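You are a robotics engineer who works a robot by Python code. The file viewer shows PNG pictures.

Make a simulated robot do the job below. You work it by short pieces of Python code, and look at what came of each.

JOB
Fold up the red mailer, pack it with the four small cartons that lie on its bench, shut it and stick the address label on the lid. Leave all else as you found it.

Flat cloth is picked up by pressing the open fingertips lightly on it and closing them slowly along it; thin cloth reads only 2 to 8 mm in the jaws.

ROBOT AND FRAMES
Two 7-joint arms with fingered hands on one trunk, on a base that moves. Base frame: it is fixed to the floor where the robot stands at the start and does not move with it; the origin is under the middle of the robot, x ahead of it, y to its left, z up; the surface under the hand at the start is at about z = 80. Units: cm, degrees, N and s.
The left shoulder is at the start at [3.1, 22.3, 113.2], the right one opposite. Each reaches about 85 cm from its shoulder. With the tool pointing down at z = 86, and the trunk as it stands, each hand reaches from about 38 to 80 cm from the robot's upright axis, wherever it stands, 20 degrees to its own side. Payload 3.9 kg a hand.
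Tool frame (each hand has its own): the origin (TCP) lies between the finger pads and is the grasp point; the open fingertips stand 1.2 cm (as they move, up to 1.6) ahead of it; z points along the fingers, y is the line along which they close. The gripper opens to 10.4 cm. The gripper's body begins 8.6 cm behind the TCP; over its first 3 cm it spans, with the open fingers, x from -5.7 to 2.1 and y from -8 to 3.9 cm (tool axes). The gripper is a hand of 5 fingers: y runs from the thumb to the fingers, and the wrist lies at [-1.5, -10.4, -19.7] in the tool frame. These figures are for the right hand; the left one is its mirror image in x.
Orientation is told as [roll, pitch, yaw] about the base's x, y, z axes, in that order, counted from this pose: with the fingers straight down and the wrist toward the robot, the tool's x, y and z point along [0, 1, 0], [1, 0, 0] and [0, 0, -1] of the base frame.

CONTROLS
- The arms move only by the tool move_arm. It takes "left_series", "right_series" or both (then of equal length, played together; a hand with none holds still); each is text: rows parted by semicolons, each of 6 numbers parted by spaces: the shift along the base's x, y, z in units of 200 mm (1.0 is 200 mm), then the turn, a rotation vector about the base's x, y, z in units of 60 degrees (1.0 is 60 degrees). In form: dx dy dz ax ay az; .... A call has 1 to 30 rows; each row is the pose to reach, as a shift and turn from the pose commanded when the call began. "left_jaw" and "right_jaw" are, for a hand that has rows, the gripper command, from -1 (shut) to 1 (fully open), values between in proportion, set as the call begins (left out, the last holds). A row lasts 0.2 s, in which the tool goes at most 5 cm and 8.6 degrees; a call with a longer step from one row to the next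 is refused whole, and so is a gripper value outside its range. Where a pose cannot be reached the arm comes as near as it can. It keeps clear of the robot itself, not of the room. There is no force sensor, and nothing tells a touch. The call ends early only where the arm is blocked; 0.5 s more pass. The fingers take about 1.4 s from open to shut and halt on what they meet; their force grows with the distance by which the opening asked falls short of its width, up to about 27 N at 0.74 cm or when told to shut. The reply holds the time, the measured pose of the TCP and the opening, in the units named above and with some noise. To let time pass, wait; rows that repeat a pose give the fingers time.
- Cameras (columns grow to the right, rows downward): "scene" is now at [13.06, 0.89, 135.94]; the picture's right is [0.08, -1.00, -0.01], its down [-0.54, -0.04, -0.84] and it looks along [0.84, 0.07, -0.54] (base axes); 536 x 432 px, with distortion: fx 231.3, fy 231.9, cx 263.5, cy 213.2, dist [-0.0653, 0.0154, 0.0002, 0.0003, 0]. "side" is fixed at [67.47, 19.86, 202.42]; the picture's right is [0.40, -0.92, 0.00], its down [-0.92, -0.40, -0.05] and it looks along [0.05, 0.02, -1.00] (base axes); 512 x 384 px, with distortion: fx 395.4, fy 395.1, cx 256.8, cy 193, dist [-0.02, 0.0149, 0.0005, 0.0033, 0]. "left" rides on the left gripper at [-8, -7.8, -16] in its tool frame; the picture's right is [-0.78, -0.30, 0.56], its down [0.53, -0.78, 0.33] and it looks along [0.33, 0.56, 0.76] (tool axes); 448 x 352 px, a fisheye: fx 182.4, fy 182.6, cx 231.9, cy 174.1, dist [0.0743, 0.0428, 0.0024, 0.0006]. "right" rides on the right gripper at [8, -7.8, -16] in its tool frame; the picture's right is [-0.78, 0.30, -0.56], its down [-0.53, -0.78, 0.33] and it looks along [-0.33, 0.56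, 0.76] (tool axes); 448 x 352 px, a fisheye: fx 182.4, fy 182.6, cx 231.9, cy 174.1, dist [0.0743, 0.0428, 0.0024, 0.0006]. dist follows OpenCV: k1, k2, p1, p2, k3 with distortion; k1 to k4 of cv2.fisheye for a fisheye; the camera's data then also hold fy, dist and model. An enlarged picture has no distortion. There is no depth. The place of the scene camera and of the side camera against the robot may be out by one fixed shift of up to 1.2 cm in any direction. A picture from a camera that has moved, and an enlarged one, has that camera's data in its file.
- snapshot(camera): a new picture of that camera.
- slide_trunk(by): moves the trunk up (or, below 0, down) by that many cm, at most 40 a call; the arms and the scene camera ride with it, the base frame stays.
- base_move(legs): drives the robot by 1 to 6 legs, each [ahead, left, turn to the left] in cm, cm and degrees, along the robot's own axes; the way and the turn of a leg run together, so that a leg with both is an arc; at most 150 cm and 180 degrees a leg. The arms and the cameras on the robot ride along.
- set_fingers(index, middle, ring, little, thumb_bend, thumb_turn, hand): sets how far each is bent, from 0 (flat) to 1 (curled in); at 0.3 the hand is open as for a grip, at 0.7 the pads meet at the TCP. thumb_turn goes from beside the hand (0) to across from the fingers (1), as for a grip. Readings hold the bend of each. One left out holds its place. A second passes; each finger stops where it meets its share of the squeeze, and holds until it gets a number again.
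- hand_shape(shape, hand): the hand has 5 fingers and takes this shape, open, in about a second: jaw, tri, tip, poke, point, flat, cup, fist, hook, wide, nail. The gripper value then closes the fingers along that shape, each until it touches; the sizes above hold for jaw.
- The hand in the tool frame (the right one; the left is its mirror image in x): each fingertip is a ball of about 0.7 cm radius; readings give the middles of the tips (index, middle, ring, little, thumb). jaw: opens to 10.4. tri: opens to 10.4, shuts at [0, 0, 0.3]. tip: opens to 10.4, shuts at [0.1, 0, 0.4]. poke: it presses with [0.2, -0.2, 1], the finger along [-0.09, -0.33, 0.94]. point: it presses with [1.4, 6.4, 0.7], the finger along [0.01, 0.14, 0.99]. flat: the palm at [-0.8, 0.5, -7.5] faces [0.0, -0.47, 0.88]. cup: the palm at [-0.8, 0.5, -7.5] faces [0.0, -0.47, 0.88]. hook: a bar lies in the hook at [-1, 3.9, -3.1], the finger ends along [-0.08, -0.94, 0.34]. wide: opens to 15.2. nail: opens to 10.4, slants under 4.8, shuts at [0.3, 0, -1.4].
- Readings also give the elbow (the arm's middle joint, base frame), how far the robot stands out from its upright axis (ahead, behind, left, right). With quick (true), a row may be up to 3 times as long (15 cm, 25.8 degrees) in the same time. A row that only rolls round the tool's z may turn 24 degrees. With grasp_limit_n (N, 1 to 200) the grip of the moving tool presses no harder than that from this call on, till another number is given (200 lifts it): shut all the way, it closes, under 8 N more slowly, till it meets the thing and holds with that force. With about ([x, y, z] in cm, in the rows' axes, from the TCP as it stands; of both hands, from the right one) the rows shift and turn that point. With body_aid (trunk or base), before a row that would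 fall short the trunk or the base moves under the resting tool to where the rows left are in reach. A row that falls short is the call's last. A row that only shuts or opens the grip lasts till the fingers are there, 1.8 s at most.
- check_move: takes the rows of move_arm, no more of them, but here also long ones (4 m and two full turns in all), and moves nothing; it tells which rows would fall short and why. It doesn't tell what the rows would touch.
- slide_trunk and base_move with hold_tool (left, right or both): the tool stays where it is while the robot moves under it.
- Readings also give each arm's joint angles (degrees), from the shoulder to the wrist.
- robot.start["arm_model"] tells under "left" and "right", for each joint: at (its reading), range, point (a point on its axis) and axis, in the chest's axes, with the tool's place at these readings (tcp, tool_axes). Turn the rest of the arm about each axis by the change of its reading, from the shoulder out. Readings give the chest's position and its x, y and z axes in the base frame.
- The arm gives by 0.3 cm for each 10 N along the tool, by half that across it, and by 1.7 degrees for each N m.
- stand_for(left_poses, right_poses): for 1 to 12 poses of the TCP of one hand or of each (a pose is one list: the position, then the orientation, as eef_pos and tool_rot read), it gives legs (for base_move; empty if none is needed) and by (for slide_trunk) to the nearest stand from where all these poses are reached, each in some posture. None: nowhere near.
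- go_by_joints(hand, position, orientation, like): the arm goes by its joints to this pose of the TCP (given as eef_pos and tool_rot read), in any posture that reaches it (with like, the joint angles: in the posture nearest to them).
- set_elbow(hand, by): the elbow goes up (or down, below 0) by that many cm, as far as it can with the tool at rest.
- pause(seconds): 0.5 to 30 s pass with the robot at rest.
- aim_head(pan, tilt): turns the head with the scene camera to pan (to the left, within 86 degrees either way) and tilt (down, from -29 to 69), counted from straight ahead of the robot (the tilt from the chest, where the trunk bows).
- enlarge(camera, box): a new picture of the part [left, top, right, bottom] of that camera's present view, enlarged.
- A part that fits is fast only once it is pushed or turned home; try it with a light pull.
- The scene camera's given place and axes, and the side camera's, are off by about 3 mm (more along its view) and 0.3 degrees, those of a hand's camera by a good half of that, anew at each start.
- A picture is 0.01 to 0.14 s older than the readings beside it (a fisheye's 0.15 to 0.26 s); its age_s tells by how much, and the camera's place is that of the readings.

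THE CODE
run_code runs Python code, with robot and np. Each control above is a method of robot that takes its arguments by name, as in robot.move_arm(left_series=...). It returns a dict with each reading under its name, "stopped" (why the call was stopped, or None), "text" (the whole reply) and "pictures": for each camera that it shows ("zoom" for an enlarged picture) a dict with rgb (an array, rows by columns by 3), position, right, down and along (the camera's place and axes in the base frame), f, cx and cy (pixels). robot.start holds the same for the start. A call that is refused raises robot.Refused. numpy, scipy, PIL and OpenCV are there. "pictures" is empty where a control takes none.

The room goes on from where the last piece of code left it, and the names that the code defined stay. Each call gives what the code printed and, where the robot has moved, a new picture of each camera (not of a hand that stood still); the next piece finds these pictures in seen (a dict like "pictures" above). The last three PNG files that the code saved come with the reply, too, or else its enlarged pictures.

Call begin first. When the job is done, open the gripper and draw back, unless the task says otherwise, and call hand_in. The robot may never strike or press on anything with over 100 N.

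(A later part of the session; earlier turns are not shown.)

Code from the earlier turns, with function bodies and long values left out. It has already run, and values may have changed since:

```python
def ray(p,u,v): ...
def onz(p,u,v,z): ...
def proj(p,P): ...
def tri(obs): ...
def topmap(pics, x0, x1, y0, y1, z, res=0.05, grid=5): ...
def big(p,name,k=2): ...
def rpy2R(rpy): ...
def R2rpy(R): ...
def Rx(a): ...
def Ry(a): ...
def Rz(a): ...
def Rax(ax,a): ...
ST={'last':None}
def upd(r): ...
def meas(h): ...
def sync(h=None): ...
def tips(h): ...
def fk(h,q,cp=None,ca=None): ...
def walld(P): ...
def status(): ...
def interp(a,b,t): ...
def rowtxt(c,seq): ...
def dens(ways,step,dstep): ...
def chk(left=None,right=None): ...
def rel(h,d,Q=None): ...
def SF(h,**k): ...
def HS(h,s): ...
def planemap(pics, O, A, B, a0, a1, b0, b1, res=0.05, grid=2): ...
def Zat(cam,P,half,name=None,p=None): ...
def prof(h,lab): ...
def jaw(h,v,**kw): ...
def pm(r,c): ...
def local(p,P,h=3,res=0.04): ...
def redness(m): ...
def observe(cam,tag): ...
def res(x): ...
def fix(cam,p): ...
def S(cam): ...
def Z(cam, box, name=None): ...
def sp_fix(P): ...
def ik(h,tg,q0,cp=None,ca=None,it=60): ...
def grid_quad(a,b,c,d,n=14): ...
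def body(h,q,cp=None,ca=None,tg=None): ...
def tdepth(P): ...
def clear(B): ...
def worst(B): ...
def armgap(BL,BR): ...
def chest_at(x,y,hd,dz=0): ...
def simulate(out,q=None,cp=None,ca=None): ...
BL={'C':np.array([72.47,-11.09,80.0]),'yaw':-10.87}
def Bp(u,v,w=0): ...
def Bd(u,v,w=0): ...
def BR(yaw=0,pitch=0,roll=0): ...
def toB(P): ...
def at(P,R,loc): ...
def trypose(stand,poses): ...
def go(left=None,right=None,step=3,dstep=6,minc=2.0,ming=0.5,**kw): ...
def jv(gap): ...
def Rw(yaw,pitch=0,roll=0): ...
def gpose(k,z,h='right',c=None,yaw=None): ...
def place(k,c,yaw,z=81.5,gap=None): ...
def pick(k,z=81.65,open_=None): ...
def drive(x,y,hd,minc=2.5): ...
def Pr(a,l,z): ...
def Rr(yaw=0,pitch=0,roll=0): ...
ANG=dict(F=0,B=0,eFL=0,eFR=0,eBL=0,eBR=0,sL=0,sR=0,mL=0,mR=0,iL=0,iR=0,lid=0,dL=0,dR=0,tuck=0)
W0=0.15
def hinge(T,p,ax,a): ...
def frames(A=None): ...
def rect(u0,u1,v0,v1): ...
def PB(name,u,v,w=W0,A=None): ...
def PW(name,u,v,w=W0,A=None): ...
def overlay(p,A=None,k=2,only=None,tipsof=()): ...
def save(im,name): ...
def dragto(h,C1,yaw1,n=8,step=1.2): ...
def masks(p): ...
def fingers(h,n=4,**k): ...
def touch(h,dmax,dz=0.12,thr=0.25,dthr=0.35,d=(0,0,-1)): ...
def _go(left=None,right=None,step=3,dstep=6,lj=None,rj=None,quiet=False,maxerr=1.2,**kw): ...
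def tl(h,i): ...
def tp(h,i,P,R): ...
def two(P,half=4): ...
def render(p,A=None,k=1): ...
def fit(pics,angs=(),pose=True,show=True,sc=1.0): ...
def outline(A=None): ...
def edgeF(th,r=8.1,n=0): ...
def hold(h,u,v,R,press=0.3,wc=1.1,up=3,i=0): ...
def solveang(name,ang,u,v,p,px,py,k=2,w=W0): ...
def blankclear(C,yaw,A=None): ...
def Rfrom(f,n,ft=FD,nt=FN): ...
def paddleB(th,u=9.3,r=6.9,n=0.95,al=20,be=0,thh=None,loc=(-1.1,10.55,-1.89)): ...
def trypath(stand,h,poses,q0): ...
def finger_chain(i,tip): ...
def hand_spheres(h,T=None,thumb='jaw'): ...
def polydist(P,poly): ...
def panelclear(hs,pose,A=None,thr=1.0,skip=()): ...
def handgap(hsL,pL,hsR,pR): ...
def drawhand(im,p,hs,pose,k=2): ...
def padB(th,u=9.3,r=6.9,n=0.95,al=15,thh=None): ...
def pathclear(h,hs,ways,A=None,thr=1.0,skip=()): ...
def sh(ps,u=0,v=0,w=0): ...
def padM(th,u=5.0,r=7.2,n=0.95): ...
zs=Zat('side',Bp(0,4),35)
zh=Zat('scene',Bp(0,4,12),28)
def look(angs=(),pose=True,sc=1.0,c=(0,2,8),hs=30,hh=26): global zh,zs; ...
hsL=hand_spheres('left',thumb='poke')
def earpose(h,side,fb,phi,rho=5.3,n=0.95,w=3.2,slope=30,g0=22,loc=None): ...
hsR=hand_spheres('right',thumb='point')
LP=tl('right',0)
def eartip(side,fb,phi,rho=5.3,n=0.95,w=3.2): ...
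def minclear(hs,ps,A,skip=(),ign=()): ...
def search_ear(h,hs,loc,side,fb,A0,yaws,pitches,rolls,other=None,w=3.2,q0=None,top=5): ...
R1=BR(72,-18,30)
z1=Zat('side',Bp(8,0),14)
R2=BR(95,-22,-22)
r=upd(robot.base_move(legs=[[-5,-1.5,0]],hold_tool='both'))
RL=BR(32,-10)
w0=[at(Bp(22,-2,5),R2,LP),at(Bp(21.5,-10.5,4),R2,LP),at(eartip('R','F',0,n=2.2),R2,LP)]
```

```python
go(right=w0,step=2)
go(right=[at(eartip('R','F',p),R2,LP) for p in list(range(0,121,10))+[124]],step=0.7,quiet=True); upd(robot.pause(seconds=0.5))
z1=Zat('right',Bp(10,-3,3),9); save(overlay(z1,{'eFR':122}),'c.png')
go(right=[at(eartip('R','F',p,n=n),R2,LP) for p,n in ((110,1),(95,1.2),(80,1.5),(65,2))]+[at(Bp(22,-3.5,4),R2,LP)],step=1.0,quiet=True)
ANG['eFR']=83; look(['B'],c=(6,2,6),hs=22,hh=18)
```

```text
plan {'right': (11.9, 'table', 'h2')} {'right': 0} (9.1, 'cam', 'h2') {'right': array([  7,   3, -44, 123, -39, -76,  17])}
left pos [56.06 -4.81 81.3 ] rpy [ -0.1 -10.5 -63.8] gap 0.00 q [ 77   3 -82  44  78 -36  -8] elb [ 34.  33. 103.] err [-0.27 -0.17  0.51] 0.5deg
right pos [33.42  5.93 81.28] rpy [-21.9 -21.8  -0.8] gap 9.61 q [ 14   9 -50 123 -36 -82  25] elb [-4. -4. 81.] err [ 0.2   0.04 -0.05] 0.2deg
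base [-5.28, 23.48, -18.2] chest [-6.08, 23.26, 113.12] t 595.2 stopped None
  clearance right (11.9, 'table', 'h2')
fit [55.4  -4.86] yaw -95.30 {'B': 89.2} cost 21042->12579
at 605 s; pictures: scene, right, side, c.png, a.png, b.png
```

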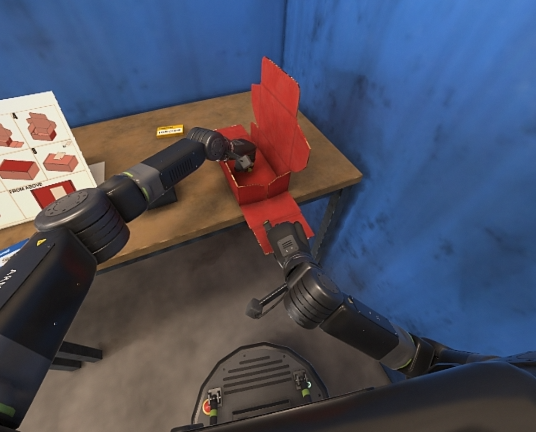

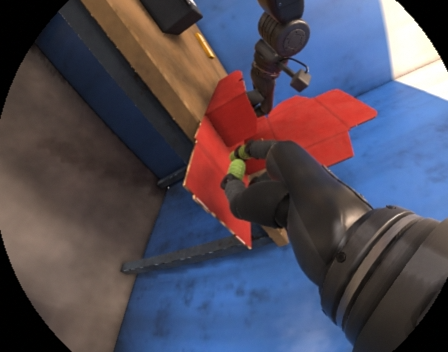

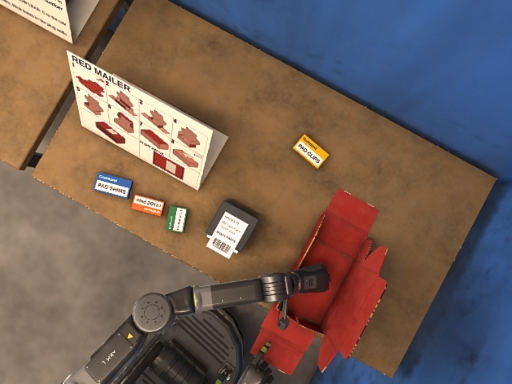

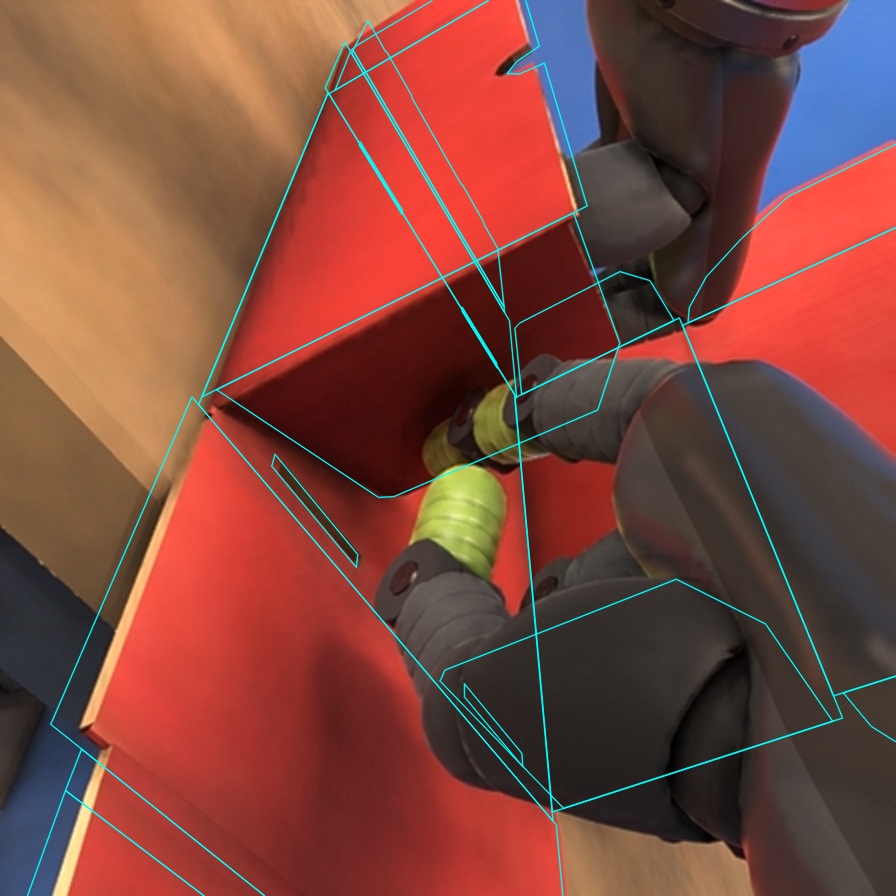

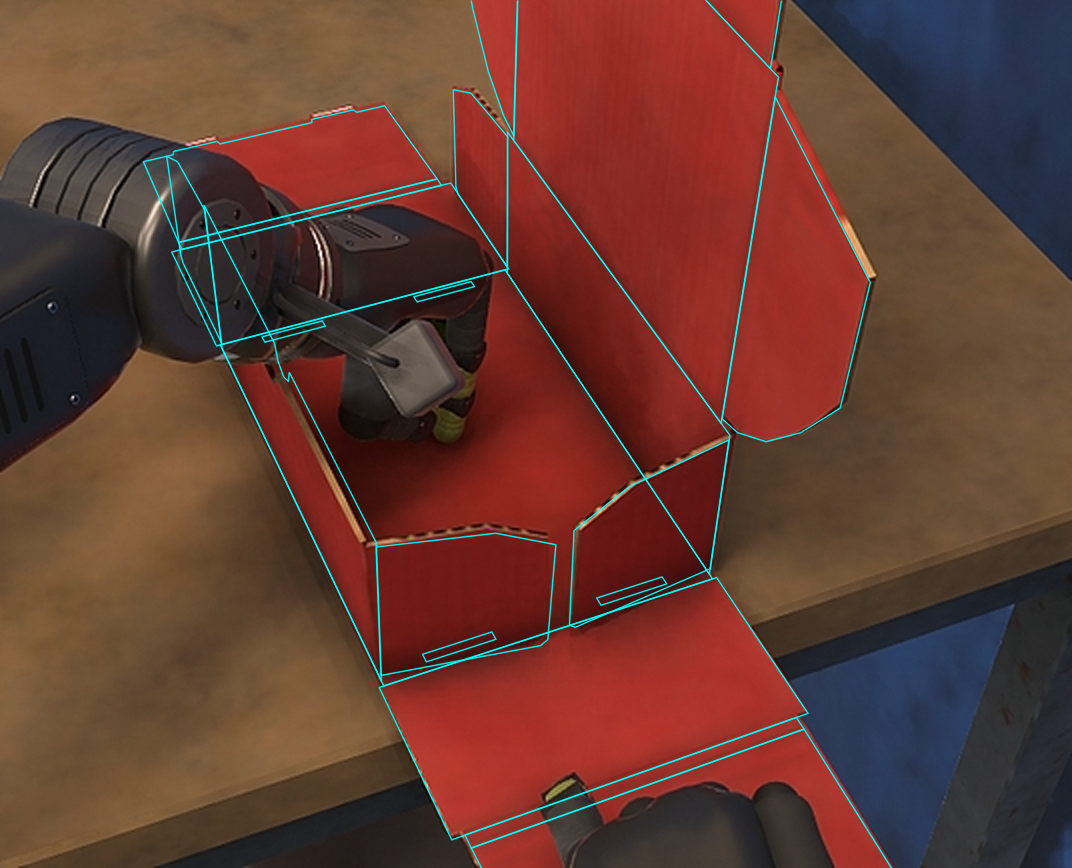

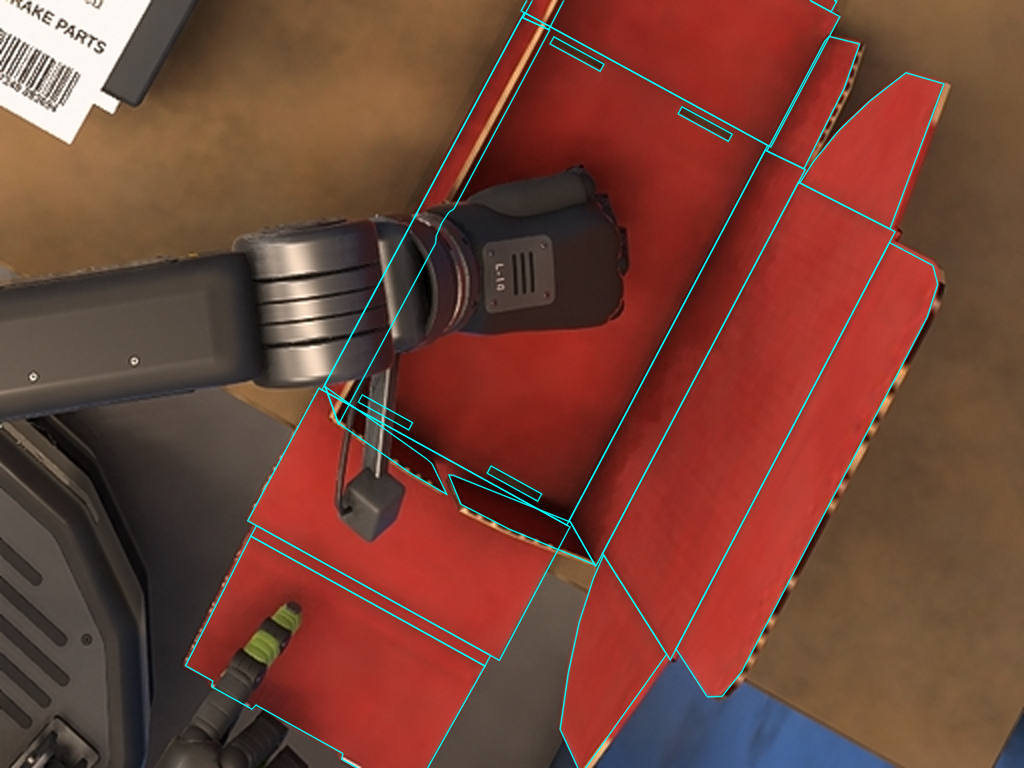

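```python
ANG['F']=90.5
go(right=rel('right',Bd(3,0,3)),quiet=True)
def jawT(gap,h='right'):
    y=0.7+gap/2*(5.2/5.2)
    T=np.array([[0.6,y,0.35],[-1.1,y,0.4],[-2.8,y+0.05,0],[-4.3,min(y+0.2,5.7),-1.25-0.65*max(0,(y-4.2)/1.7)],[0,-y-0.1,0.25]])
    return T*[1 if h=='right' else -1,1,1]
def wingA(side,s,psi): return {'s'+side:s,'m'+side:psi/2,'i'+side:psi/2}
def rollpose(h,side,s,psi,d,pitch,gap=10.4,v0=-0.8,n=0.95):
    sg=1 if side=='R' else -1
    P=PW('i'+side,sg*(20.65+d),v0,W0-n,wingA(side,s,psi)); T=jawT(gap,h)
    return at(P,BR(90*sg,pitch),[0,T[1,1],T[1,2]])
ROLL=[(0,0,5.5,-80),(10,7,5.5,-78),(20,14,5.5,-75),(30,19,5.5,-72),(40,24,5.5,-68),(50,27,5.5,-65),(60,30,5.5,-61),(70,32,5.5,-57),(80,34,5.5,-54),(90,36,5.5,-50),(90,50,5.5,-45),(90,65,5.5,-40),(90,78,5.5,-34),(90,90,5.5,-28),(90,100,5.5,-20),(90,110,5.4,-12)]
hsJ=hand_spheres('right',jawT(10.4),'jaw')
RL=BR(10,-8); PLh=tp('left',0,Bp(-5,0.6,1.1),RL)
print(panelclear(hsL,PLh,thr=2,skip=('indextip','index2')))
for s_,psi,d,pt in ROLL[::2]+[ROLL[-1]]:
    A=dict(wingA('R',s_,psi),eFR=max(83,s_),eBR=max(83,s_)); ps=rollpose('right','R',s_,psi,d,pt)
    print(s_,psi,panelclear(hsJ,ps,A,thr=1.0),handgap(hsL,PLh,hsJ,ps),panelclear(hsL,PLh,A,thr=1.5,skip=('indextip','index2')))
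for st in [(2,23,-22),(5,22,-25)]:
    trypose(st,[('left',PLh)])
    trypath(st,'right',[rollpose('right','R',*x) for x in ROLL[::-3]],[20,20,-10,110,20,-80,0])
```

```text
{'base': (1.9, 'thumb2')}
0 0 {'iR': (-0.8, 'middle2')} (25.2, 'cam', 'indextip') {}
20 14 {'iR': (0.0, 'middletip')} (21.1, 'cam', 'indextip') {}
40 24 {'iR': (0.1, 'middletip')} (16.3, 'cam', 'indextip') {}
60 30 {'iR': (0.0, 'middletip')} (11.3, 'cam', 'indextip') {}
80 34 {'iR': (0.0, 'middletip')} (6.7, 'cam', 'indextip') {}
90 50 {'iR': (0.0, 'middletip')} (4.3, 'cam', 'indextip') {'iR': (-0.1, 'cam')}
90 78 {'iR': (0.1, 'middletip')} (4.6, 'cam', 'index2') {}
90 100 {'iR': (0.1, 'middletip')} (4.7, 'cam', 'index1') {}
90 110 {'iR': (0.1, 'middletip')} (4.6, 'cam', 'index0') {}
(2, 23, -22)   l e0.0 q[ 72  -1 -57  34  81 -53 -46] (6.4, 'table', 'h2')
(2, 23, -22)
   e0.0 [ 25   7 -22 121   7 -89  11] (12.1, 'table', 'h2') elb [ 8. -7. 83.] wr [ 29.  -3. 104.]
   e0.0 [ 11  10 -22 127   0 -59  12] (12.3, 'table', 'h2') elb [-0. -6. 81.] wr [24. -3. 98.]
   e0.0 [ -1  11 -20 130  -6 -35  14] (13.5, 'table', 'h2') elb [-7. -4. 81.] wr [20. -2. 94.]
   e0.0 [-21  11 -14 132 -12  -7  15] (15.7, 'table', 'h2') elb [-17.   0.  83.] wr [13. -2. 89.]
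   e0.0 [-33   6  -8 118 -13  29  13] (17.7, 'table', 'h2') elb [-21.   5.  86.] wr [ 8. -1. 79.]
   e0.0 [-26   3  -6  89 -11  58  10] (18.8, 'table', 'h2') elb [-17.   5.  84.] wr [ 7. -1. 67.]
(5, 22, -25)   l e0.0 q[ 67  11 -60  56  75 -52 -30] (6.0, 'disp', 'fa0')
(5, 22, -25)
   e0.0 [ 23   6 -25 125   6 -91  11] (12.1, 'table', 'h2') elb [ 8. -7. 83.] wr [ 29.  -3. 104.]
   e0.0 [  8  10 -25 131  -1 -59  13] (12.3, 'table', 'h2') elb [-0. -6. 81.] wr [24. -3. 98.]
   e0.0 [ -4  12 -23 133  -8 -34  15] (13.5, 'table', 'h2') elb [-7. -4. 81.] wr [20. -2. 94.]
   e0.0 [-25  12 -17 134 -15  -5  16] (15.7, 'table', 'h2') elb [-17.   0.  84.] wr [13. -2. 89.]
   e0.0 [-36   7 -10 119 -14  32  14] (17.7, 'table', 'h2') elb [-21.   5.  87.] wr [ 8. -1. 79.]
   e0.0 [-28   4  -8  90 -12  60  10] (18.8, 'table', 'h2') elb [-17.   5.  84.] wr [ 7. -1. 67.]
at 606 s; pictures: scene, right, side
```

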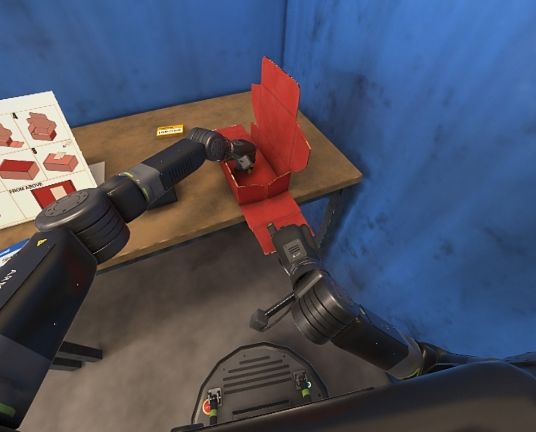

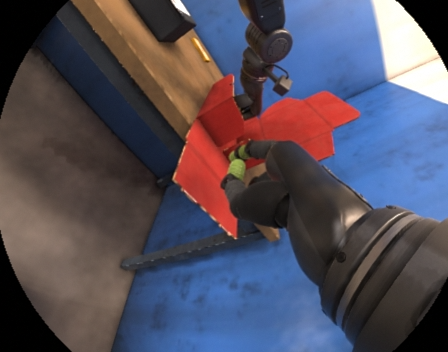

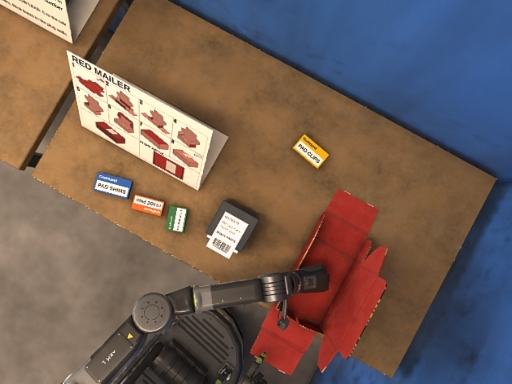

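```python
go(right=at(Bp(27,6,10),BR(90,-25),LP),quiet=True)
HS('right','jaw'); jaw('right',1,grasp_limit_n=27); r=jaw('right',1); print(r['right_fingertips'])
hsJ=hand_spheres('right',None,'jaw')
P0=rollpose('right','R',0,0,5.5,-80)
w0=[sh(rollpose('right','R',0,0,5.5,-50),-1,14,12),sh(P0,0,14,0),sh(P0,0,14,-3),sh(P0,0,0,-3)]
print(pathclear('right',hsJ,w0,thr=2))
go(right=w0,step=2.5)
go(left=rel('left',[0,0,2.5]),quiet=True)
def drive_hold(x,y,hd,which='both'):
    x0,y0,h0=ST['last']['robot x, y, heading']
    d=Rz(-h0)[:2,:2]@np.array([x-x0,y-y0]); th=np.radians(hd-h0)
    if abs(th)>1e-3:
        V=np.array([[np.sin(th),-(1-np.cos(th))],[1-np.cos(th),np.sin(th)]])/th; d=np.linalg.solve(V,d)
    r=upd(robot.base_move(legs=[[float(d[0]),float(d[1]),float(hd-h0)]],hold_tool=which)); status(); sync()
drive_hold(4.5,22.5,-25)
RL=BR(2,-12); PLh=tp('left',0,Bp(-5.5,0.8,1.1),RL)
print(panelclear(hsL,PLh,wingA('R',90,50),thr=3,skip=('indextip','index2')))
hold('left',-5.5,0.8,RL,press=0.65,up=2.5)
robot.aim_head(pan=-5,tilt=52)
look(['B'],c=(6,2,6),hs=26,hh=22)
```

```text
plan {'right': (0.5, 'wall', 'elbow')} {'right': np.float64(3.4)} (14.9, 'cam', 'h2') {'right': array([  3,  79, -32, 144,  -3, -44,  76])}
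Traceback (most recent call last):
  File "code86", line 2, in <module>
    go(right=at(Bp(27,6,10),BR(90,-25),LP),quiet=True)
    ~~^^^^^^^^^^^^^^^^^^^^^^^^^^^^^^^^^^^^^^^^^^^^^^^^
  File "code22", line 11, in go
    if bad: raise RuntimeError('plan refused')
            ^^^^^^^^^^^^^^^^^^^^^^^^^^^^^^^^^^
RuntimeError: plan refused
at 606 s; pictures: none, as the robot has not moved
```

```python
go(right=(Bp(23,-1,9),BR(90,-8)),quiet=True)
HS('right','jaw'); jaw('right',1,grasp_limit_n=27); r=jaw('right',1); print(r['right_fingertips'])
hsJ=hand_spheres('right',None,'jaw')
P0=rollpose('right','R',0,0,5.5,-80)
w0=[(Bp(26,0,6),BR(90,-8)),(Bp(26,12.5,5),BR(90,-10)),(Bp(26,13,-3),BR(90,-40)),sh(P0,0,14,-3),sh(P0,0,0,-3)]
print(pathclear('right',hsJ,w0,thr=2))
print(simulate(dens({'right':w0},2,5)))
```

```text
[[0.57, 5.91, 0.37], [-1.13, 5.91, 0.44], [-2.66, 5.96, 0.17], [-4.29, 5.41, -1.72], [-0.09, -6.0, 0.16]]
{}
({'left': array([ 77.2,   3. , -81.7,  44. ,  78.5, -35.5,  -7.7]), 'right': array([ -9.41,  15.99, -29.18,  77.38,  23.15,  61.03, -14.43])}, {'right': (14.1, 'table', 'h2')}, {'right': 0}, (7.4, 'cam', 'h2'))
at 611 s; pictures: scene, right, side
```

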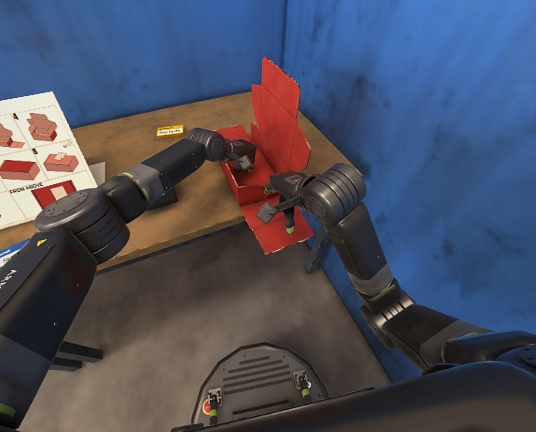

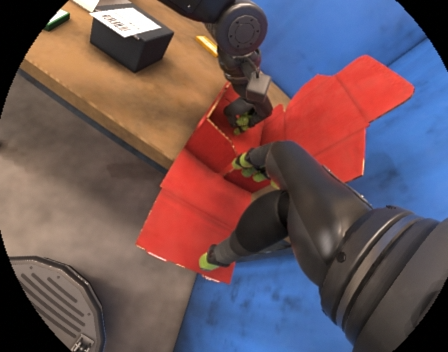

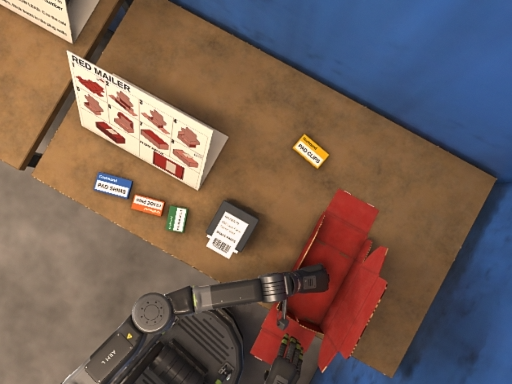

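```python
go(right=w0,step=2.5)
go(left=rel('left',[0,0,2.5]),quiet=True)
def drive_hold(x,y,hd,which='both'):
    x0,y0,h0=ST['last']['robot x, y, heading']
    d=Rz(-h0)[:2,:2]@np.array([x-x0,y-y0]); th=np.radians(hd-h0)
    if abs(th)>1e-3:
        V=np.array([[np.sin(th),-(1-np.cos(th))],[1-np.cos(th),np.sin(th)]])/th; d=np.linalg.solve(V,d)
    r=upd(robot.base_move(legs=[[float(d[0]),float(d[1]),float(hd-h0)]],hold_tool=which)); status(); sync()
drive_hold(4.5,22.5,-25)
RL=BR(2,-12); PLh=tp('left',0,Bp(-5.5,0.8,1.1),RL)
print(panelclear(hsL,PLh,wingA('R',90,50),thr=3,skip=('indextip','index2')))
hold('left',-5.5,0.8,RL,press=0.65,up=2.5)
robot.aim_head(pan=-5,tilt=52)
look(['B'],c=(6,2,6),hs=26,hh=22)
```

```text
plan {'right': (14.1, 'table', 'h2')} {'right': 0} (7.9, 'cam', 'h2') {'right': array([ -9,  16, -29,  77,  23,  61, -14])}
left pos [56.15 -4.82 81.13] rpy [  0.1 -10.2 -63.7] gap 0.00 q [ 77   3 -82  44  78 -36  -8] elb [ 35.  33. 103.] err [-0.18 -0.18  0.34] 0.3deg
right pos [28.47 -1.45 70.15] rpy [  1.  -79.8  -6.5] gap 9.68 q [ -9  14 -28  76  22  61 -13] elb [-17.  -4.  81.] err [ 0.44  0.07 -0.31] 0.3deg
base [-5.28, 23.48, -18.2] chest [-5.96, 23.31, 113.11] t 618.6 stopped None
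  clearance right (18.5, 'table', 'h2')
left pos [56.47 -4.56 83.2 ] rpy [  0.   -9.8 -63.7] gap 0.00 q [ 78  23 -87  86  49 -44  36] elb [ 49.  38. 104.] err [ 0.14  0.08 -0.09] 0.2deg
right pos [28.84 -1.41 69.96] rpy [ -0.9 -80.2  -4.5] gap 9.68 q [-18  19 -32  81  18  66 -12] elb [-15.  -4.  83.] err [ 0.81  0.11 -0.5 ] 0.3deg
base [4.74, 22.01, -25.2] chest [4.22, 22.31, 112.96] t 622.5 stopped None
{'base': (2.0, 'thumb2'), 'F': (1.4, 'thumb0'), 'iR': (1.8, 'cam'), 'TABLE': (2.3, 'thumb2')}
hold left [-5.4   0.78  1.02] err [-0.01 -0.09  0.59]
fit [55.41 -4.84] yaw -95.34 {'B': 89.1} cost 10205->10032
at 629 s; pictures: scene, right, left, side, a.png, b.png
```

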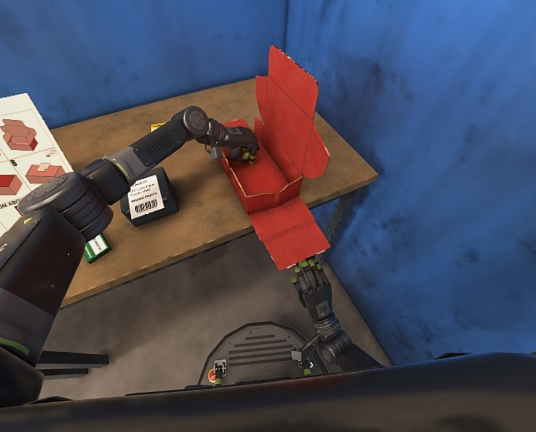

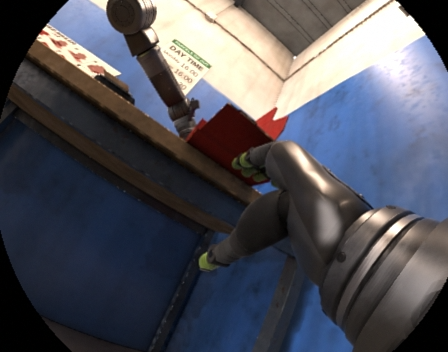

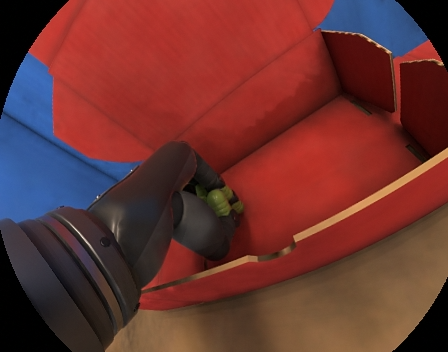

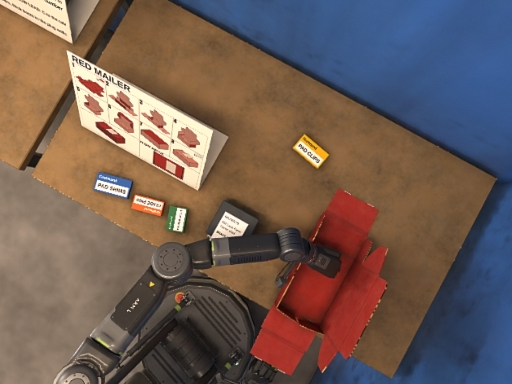

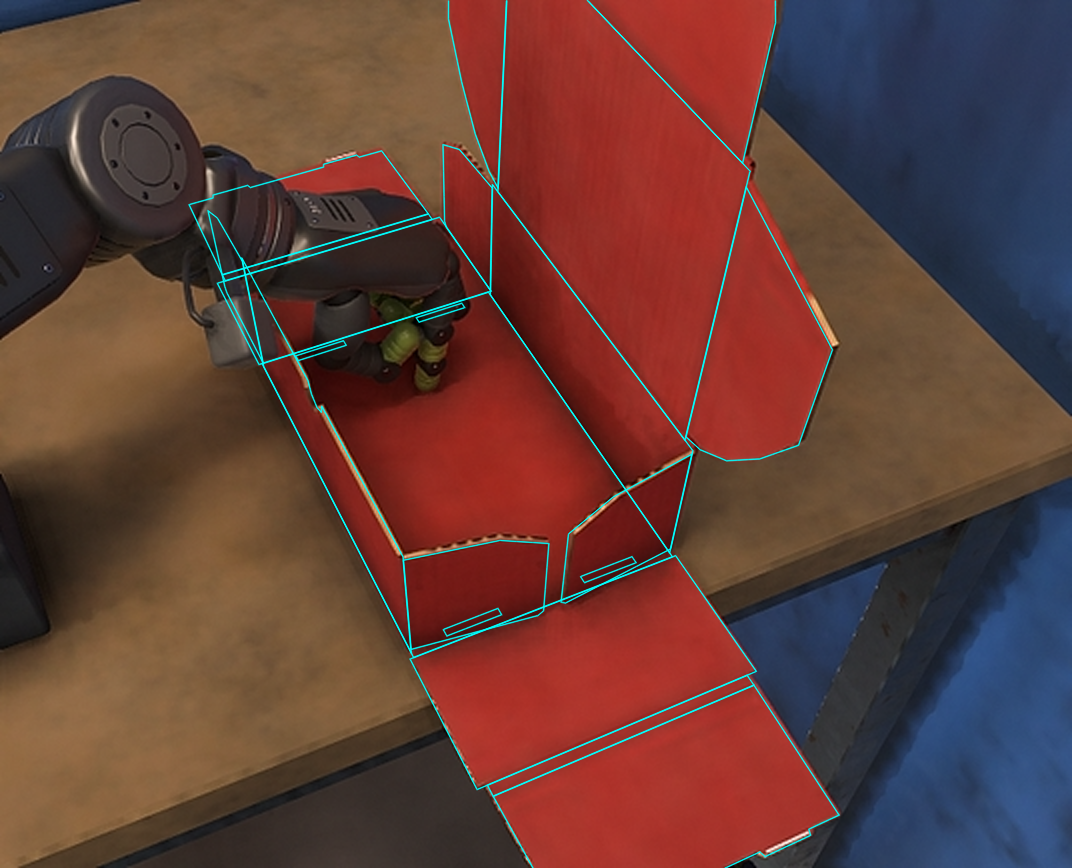

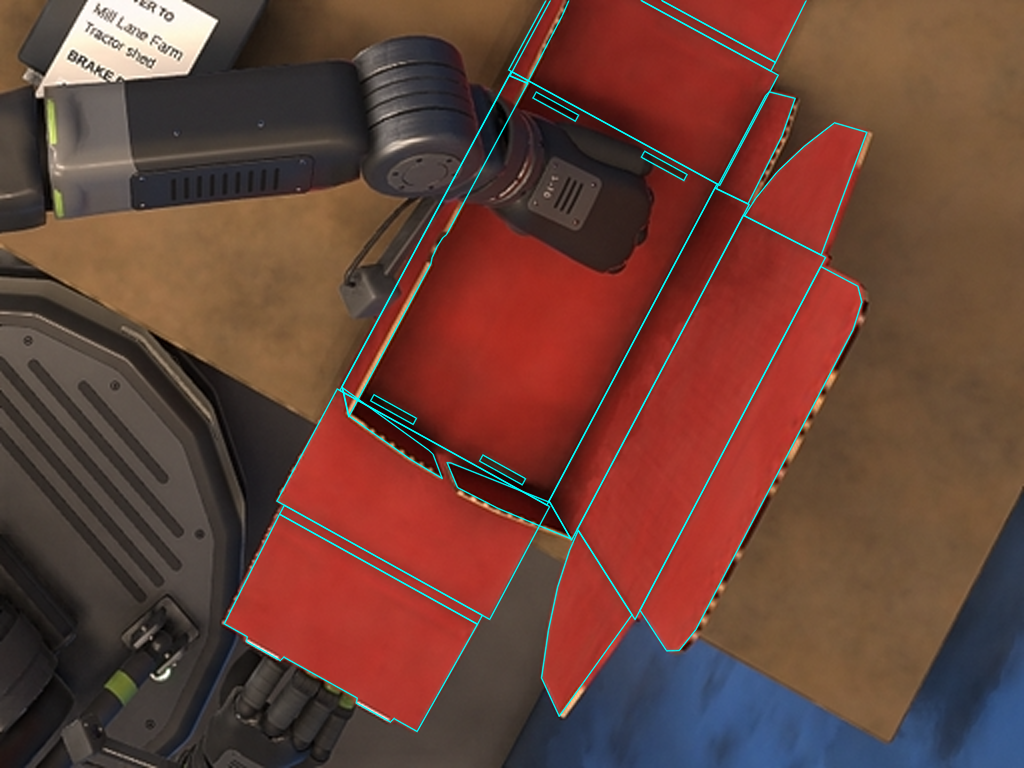

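```python
import inspect
print(ROLL)
status()
look([])
```

```text
[(0, 0, 5.5, -80), (10, 7, 5.5, -78), (20, 14, 5.5, -75), (30, 19, 5.5, -72), (40, 24, 5.5, -68), (50, 27, 5.5, -65), (60, 30, 5.5, -61), (70, 32, 5.5, -57), (80, 34, 5.5, -54), (90, 36, 5.5, -50), (90, 50, 5.5, -45), (90, 65, 5.5, -40), (90, 78, 5.5, -34), (90, 90, 5.5, -28), (90, 100, 5.5, -20), (90, 110, 5.4, -12)]
left pos [60.98 -6.08 81.31] rpy [  0.1 -12.3 -93.3] gap 0.00 q [ 74  15 -76  52 103 -45 -48] elb [ 47.  34. 102.] err [-0.01 -0.09  0.59] 0.3deg
right pos [28.75 -1.49 70.06] rpy [ -1.  -80.2  -4.5] gap 9.68 q [-18  19 -32  81  18  66 -12] elb [-15.  -4.  83.] err [-0.09 -0.08  0.1 ] 0.1deg
base [4.73, 22.02, -25.2] chest [3.95, 22.28, 113.08] t 625.8 stopped None
fit [55.46 -4.89] yaw -95.27 {} cost 8244->8107
at 632 s; pictures: a.png, b.png
```

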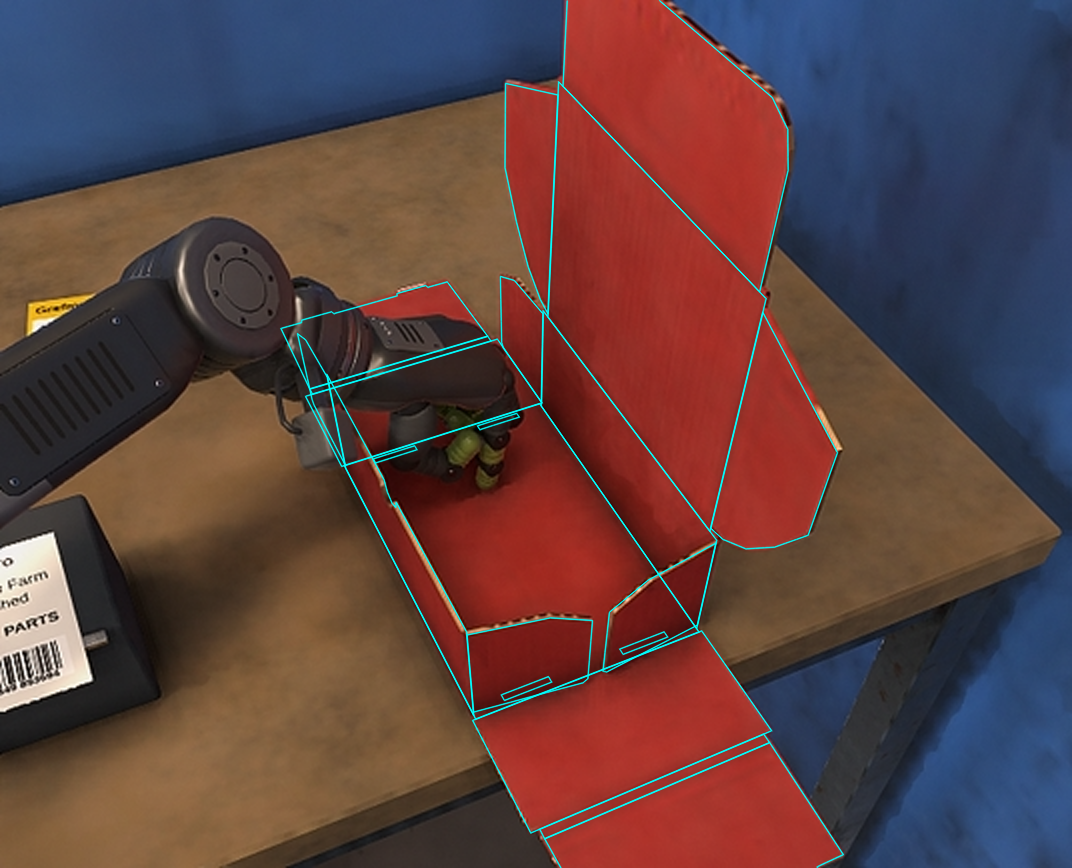

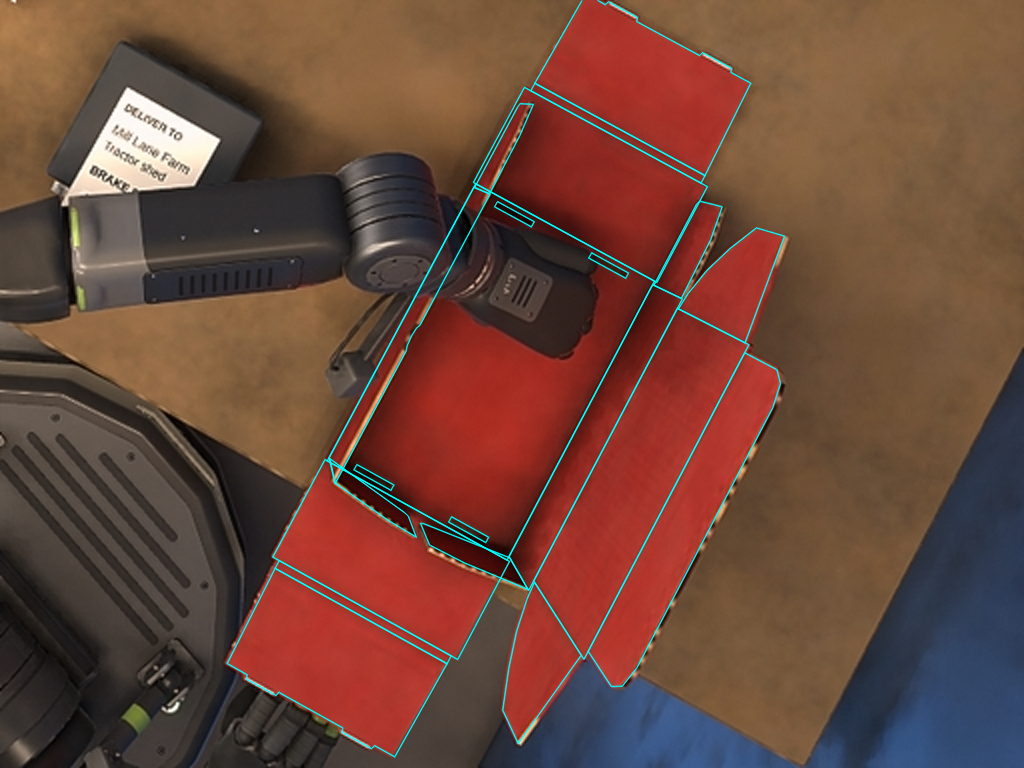

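```python
ws=[rollpose('right','R',*x) for x in ROLL[:5]]
go(right=ws,step=1.0)
status()
ANG.update(wingA('R',40,24))
look(['sR','mR','iR'],c=(10,2,6),hs=26,hh=24)
```

```text
plan {'right': (17.1, 'table', 'h2')} {'right': 0} (25.1, 'cam', 'h2') {'right': array([-30,  20, -20, 127,  28,  19, -25])}
left pos [60.92 -5.99 81.21] rpy [  0.1 -12.2 -93.2] gap 0.00 q [ 74  15 -76  52 103 -45 -48] elb [ 48.  34. 102.] err [-0.07  0.    0.49] 0.3deg
right pos [31.03 -1.85 85.23] rpy [  0.  -68.1  -5.1] gap 10.19 q [-31  20 -20 127  27  20 -23] elb [-21.  -3.  86.] err [-0.28  0.01  0.09] 0.2deg
base [4.73, 22.02, -25.2] chest [3.93, 22.3, 113.07] t 638.6 stopped None
  clearance right (17.5, 'table', 'h2')
left pos [60.92 -5.99 81.21] rpy [  0.1 -12.2 -93.2] gap 0.00 q [ 74  15 -76  52 103 -45 -48] elb [ 48.  34. 102.] err [-0.07  0.    0.49] 0.3deg
right pos [31.03 -1.85 85.23] rpy [  0.  -68.1  -5.1] gap 10.19 q [-31  20 -20 127  27  20 -23] elb [-21.  -3.  86.] err [-0.28  0.01  0.09] 0.2deg
base [4.73, 22.02, -25.2] chest [3.93, 22.3, 113.07] t 638.6 stopped None
fit [55.53 -5.49] yaw -95.29 {'sR': 40.0, 'mR': 15.3, 'iR': 8.3} cost 16092->12953
at 639 s; pictures: scene, right, side, a.png, b.png
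```

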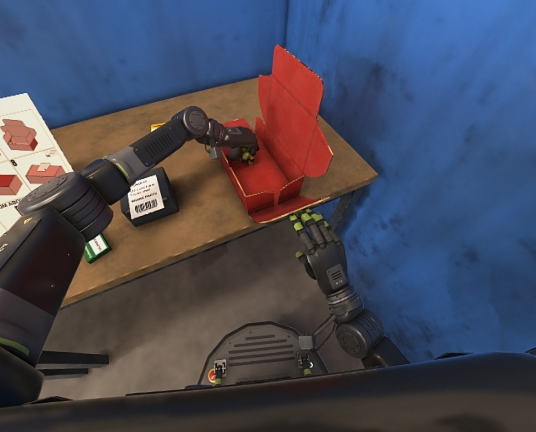

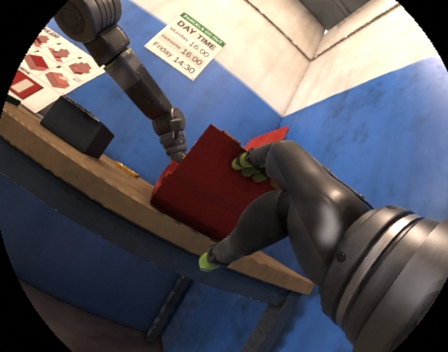

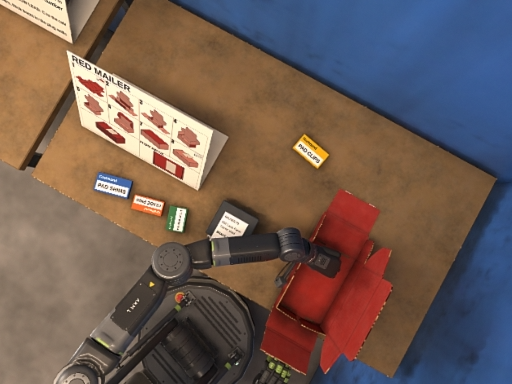

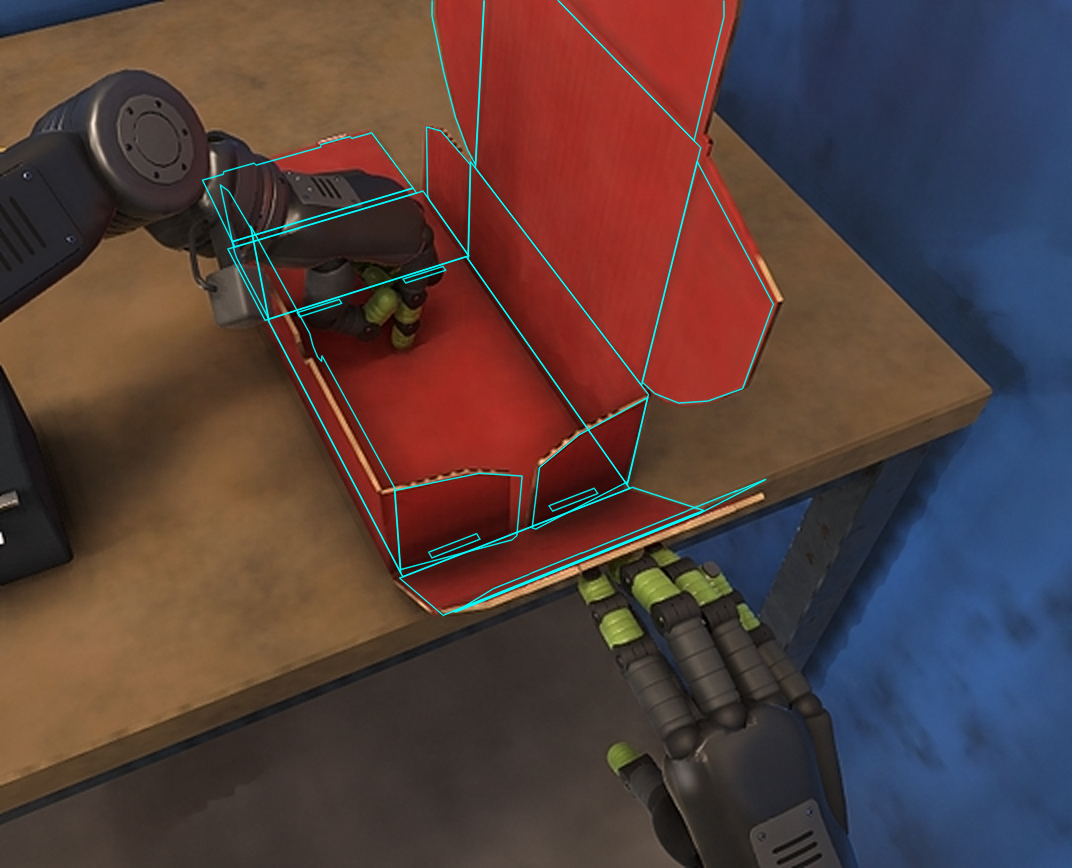

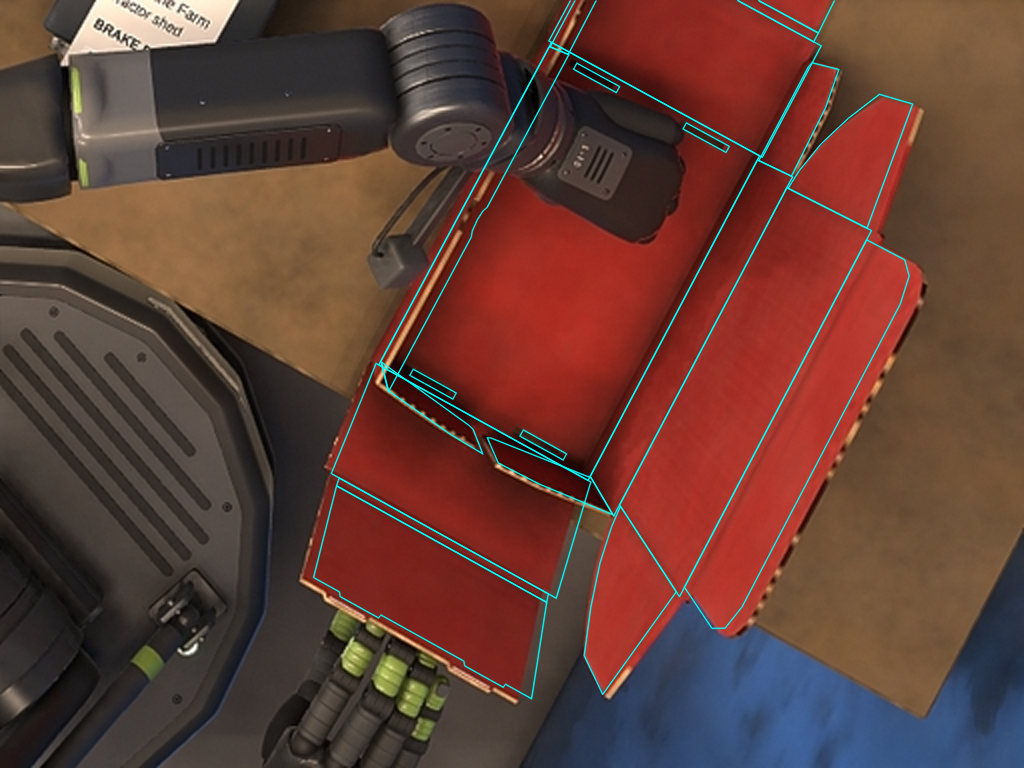

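```python
BL['C']=np.array([55.44,-4.87,80.]); BL['yaw']=-95.3
ANG.update(wingA('R',40,24))
save(overlay(zh),'a.png'); save(overlay(zs),'b.png')
print(toB(tips('right')))
```

```text
[[22.04 -1.33 10.58]
 [21.94  0.33 10.7 ]
 [22.19  1.9  10.7 ]
 [24.15  3.54 10.89]
 [26.67 -0.66 -0.4 ]]
at 639 s; pictures: a.png, b.png
```

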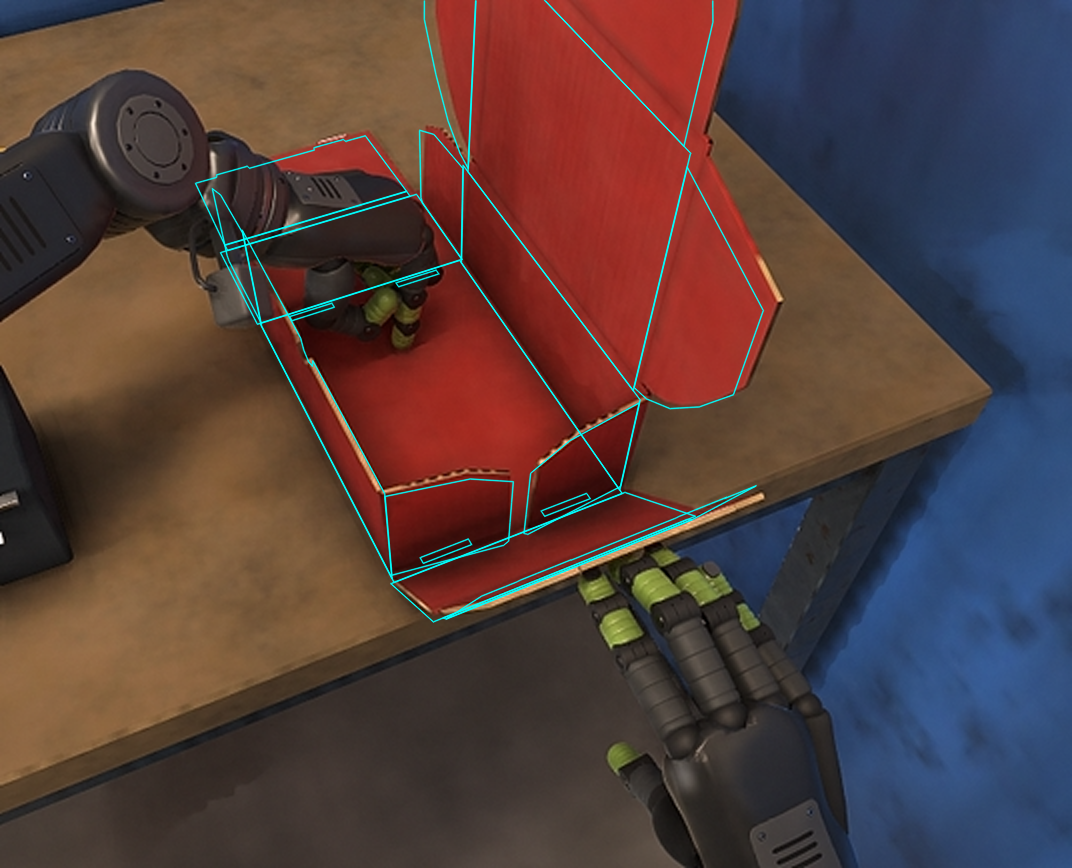

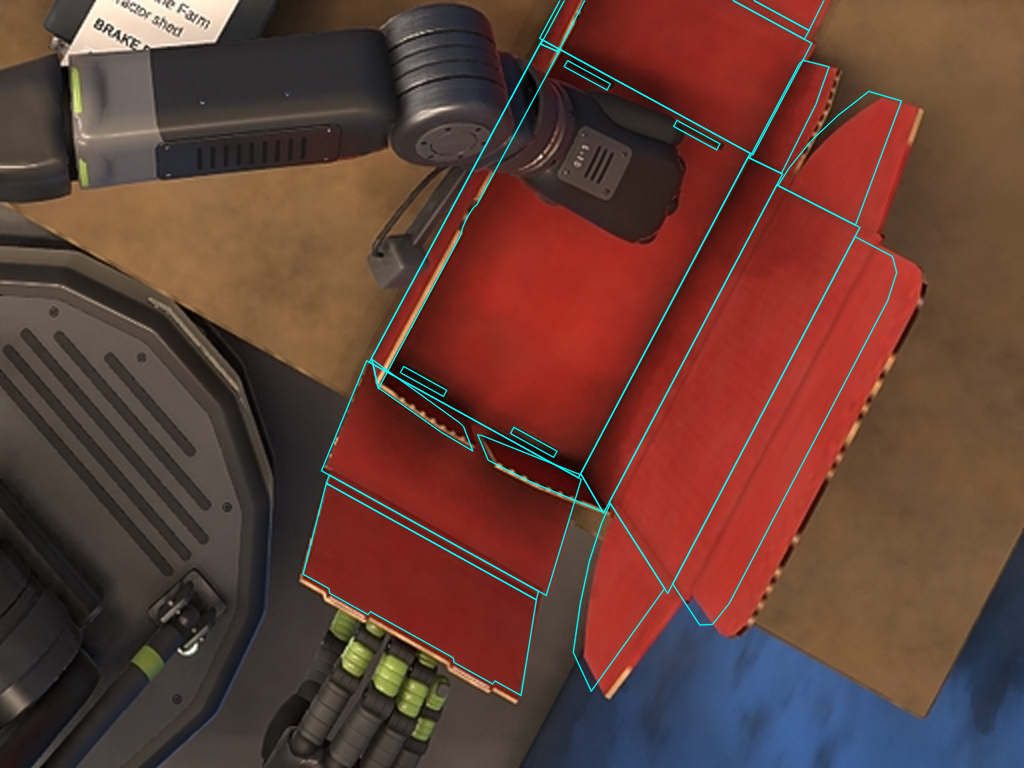

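```python
fit([zs,zh],['B','lid','F','sR','iR'],pose=True)
save(overlay(zh),'a.png'); save(overlay(zs),'b.png')
Zat('right',Bp(14,0,3),14,'c.png')
```

```text
fit [55.6  -5.01] yaw -95.63 {'B': 86.4, 'lid': -0.6, 'F': 97.8, 'sR': 39.6, 'iR': 11.4} cost 16464->9333
at 639 s; pictures: a.png, b.png, c.png
```

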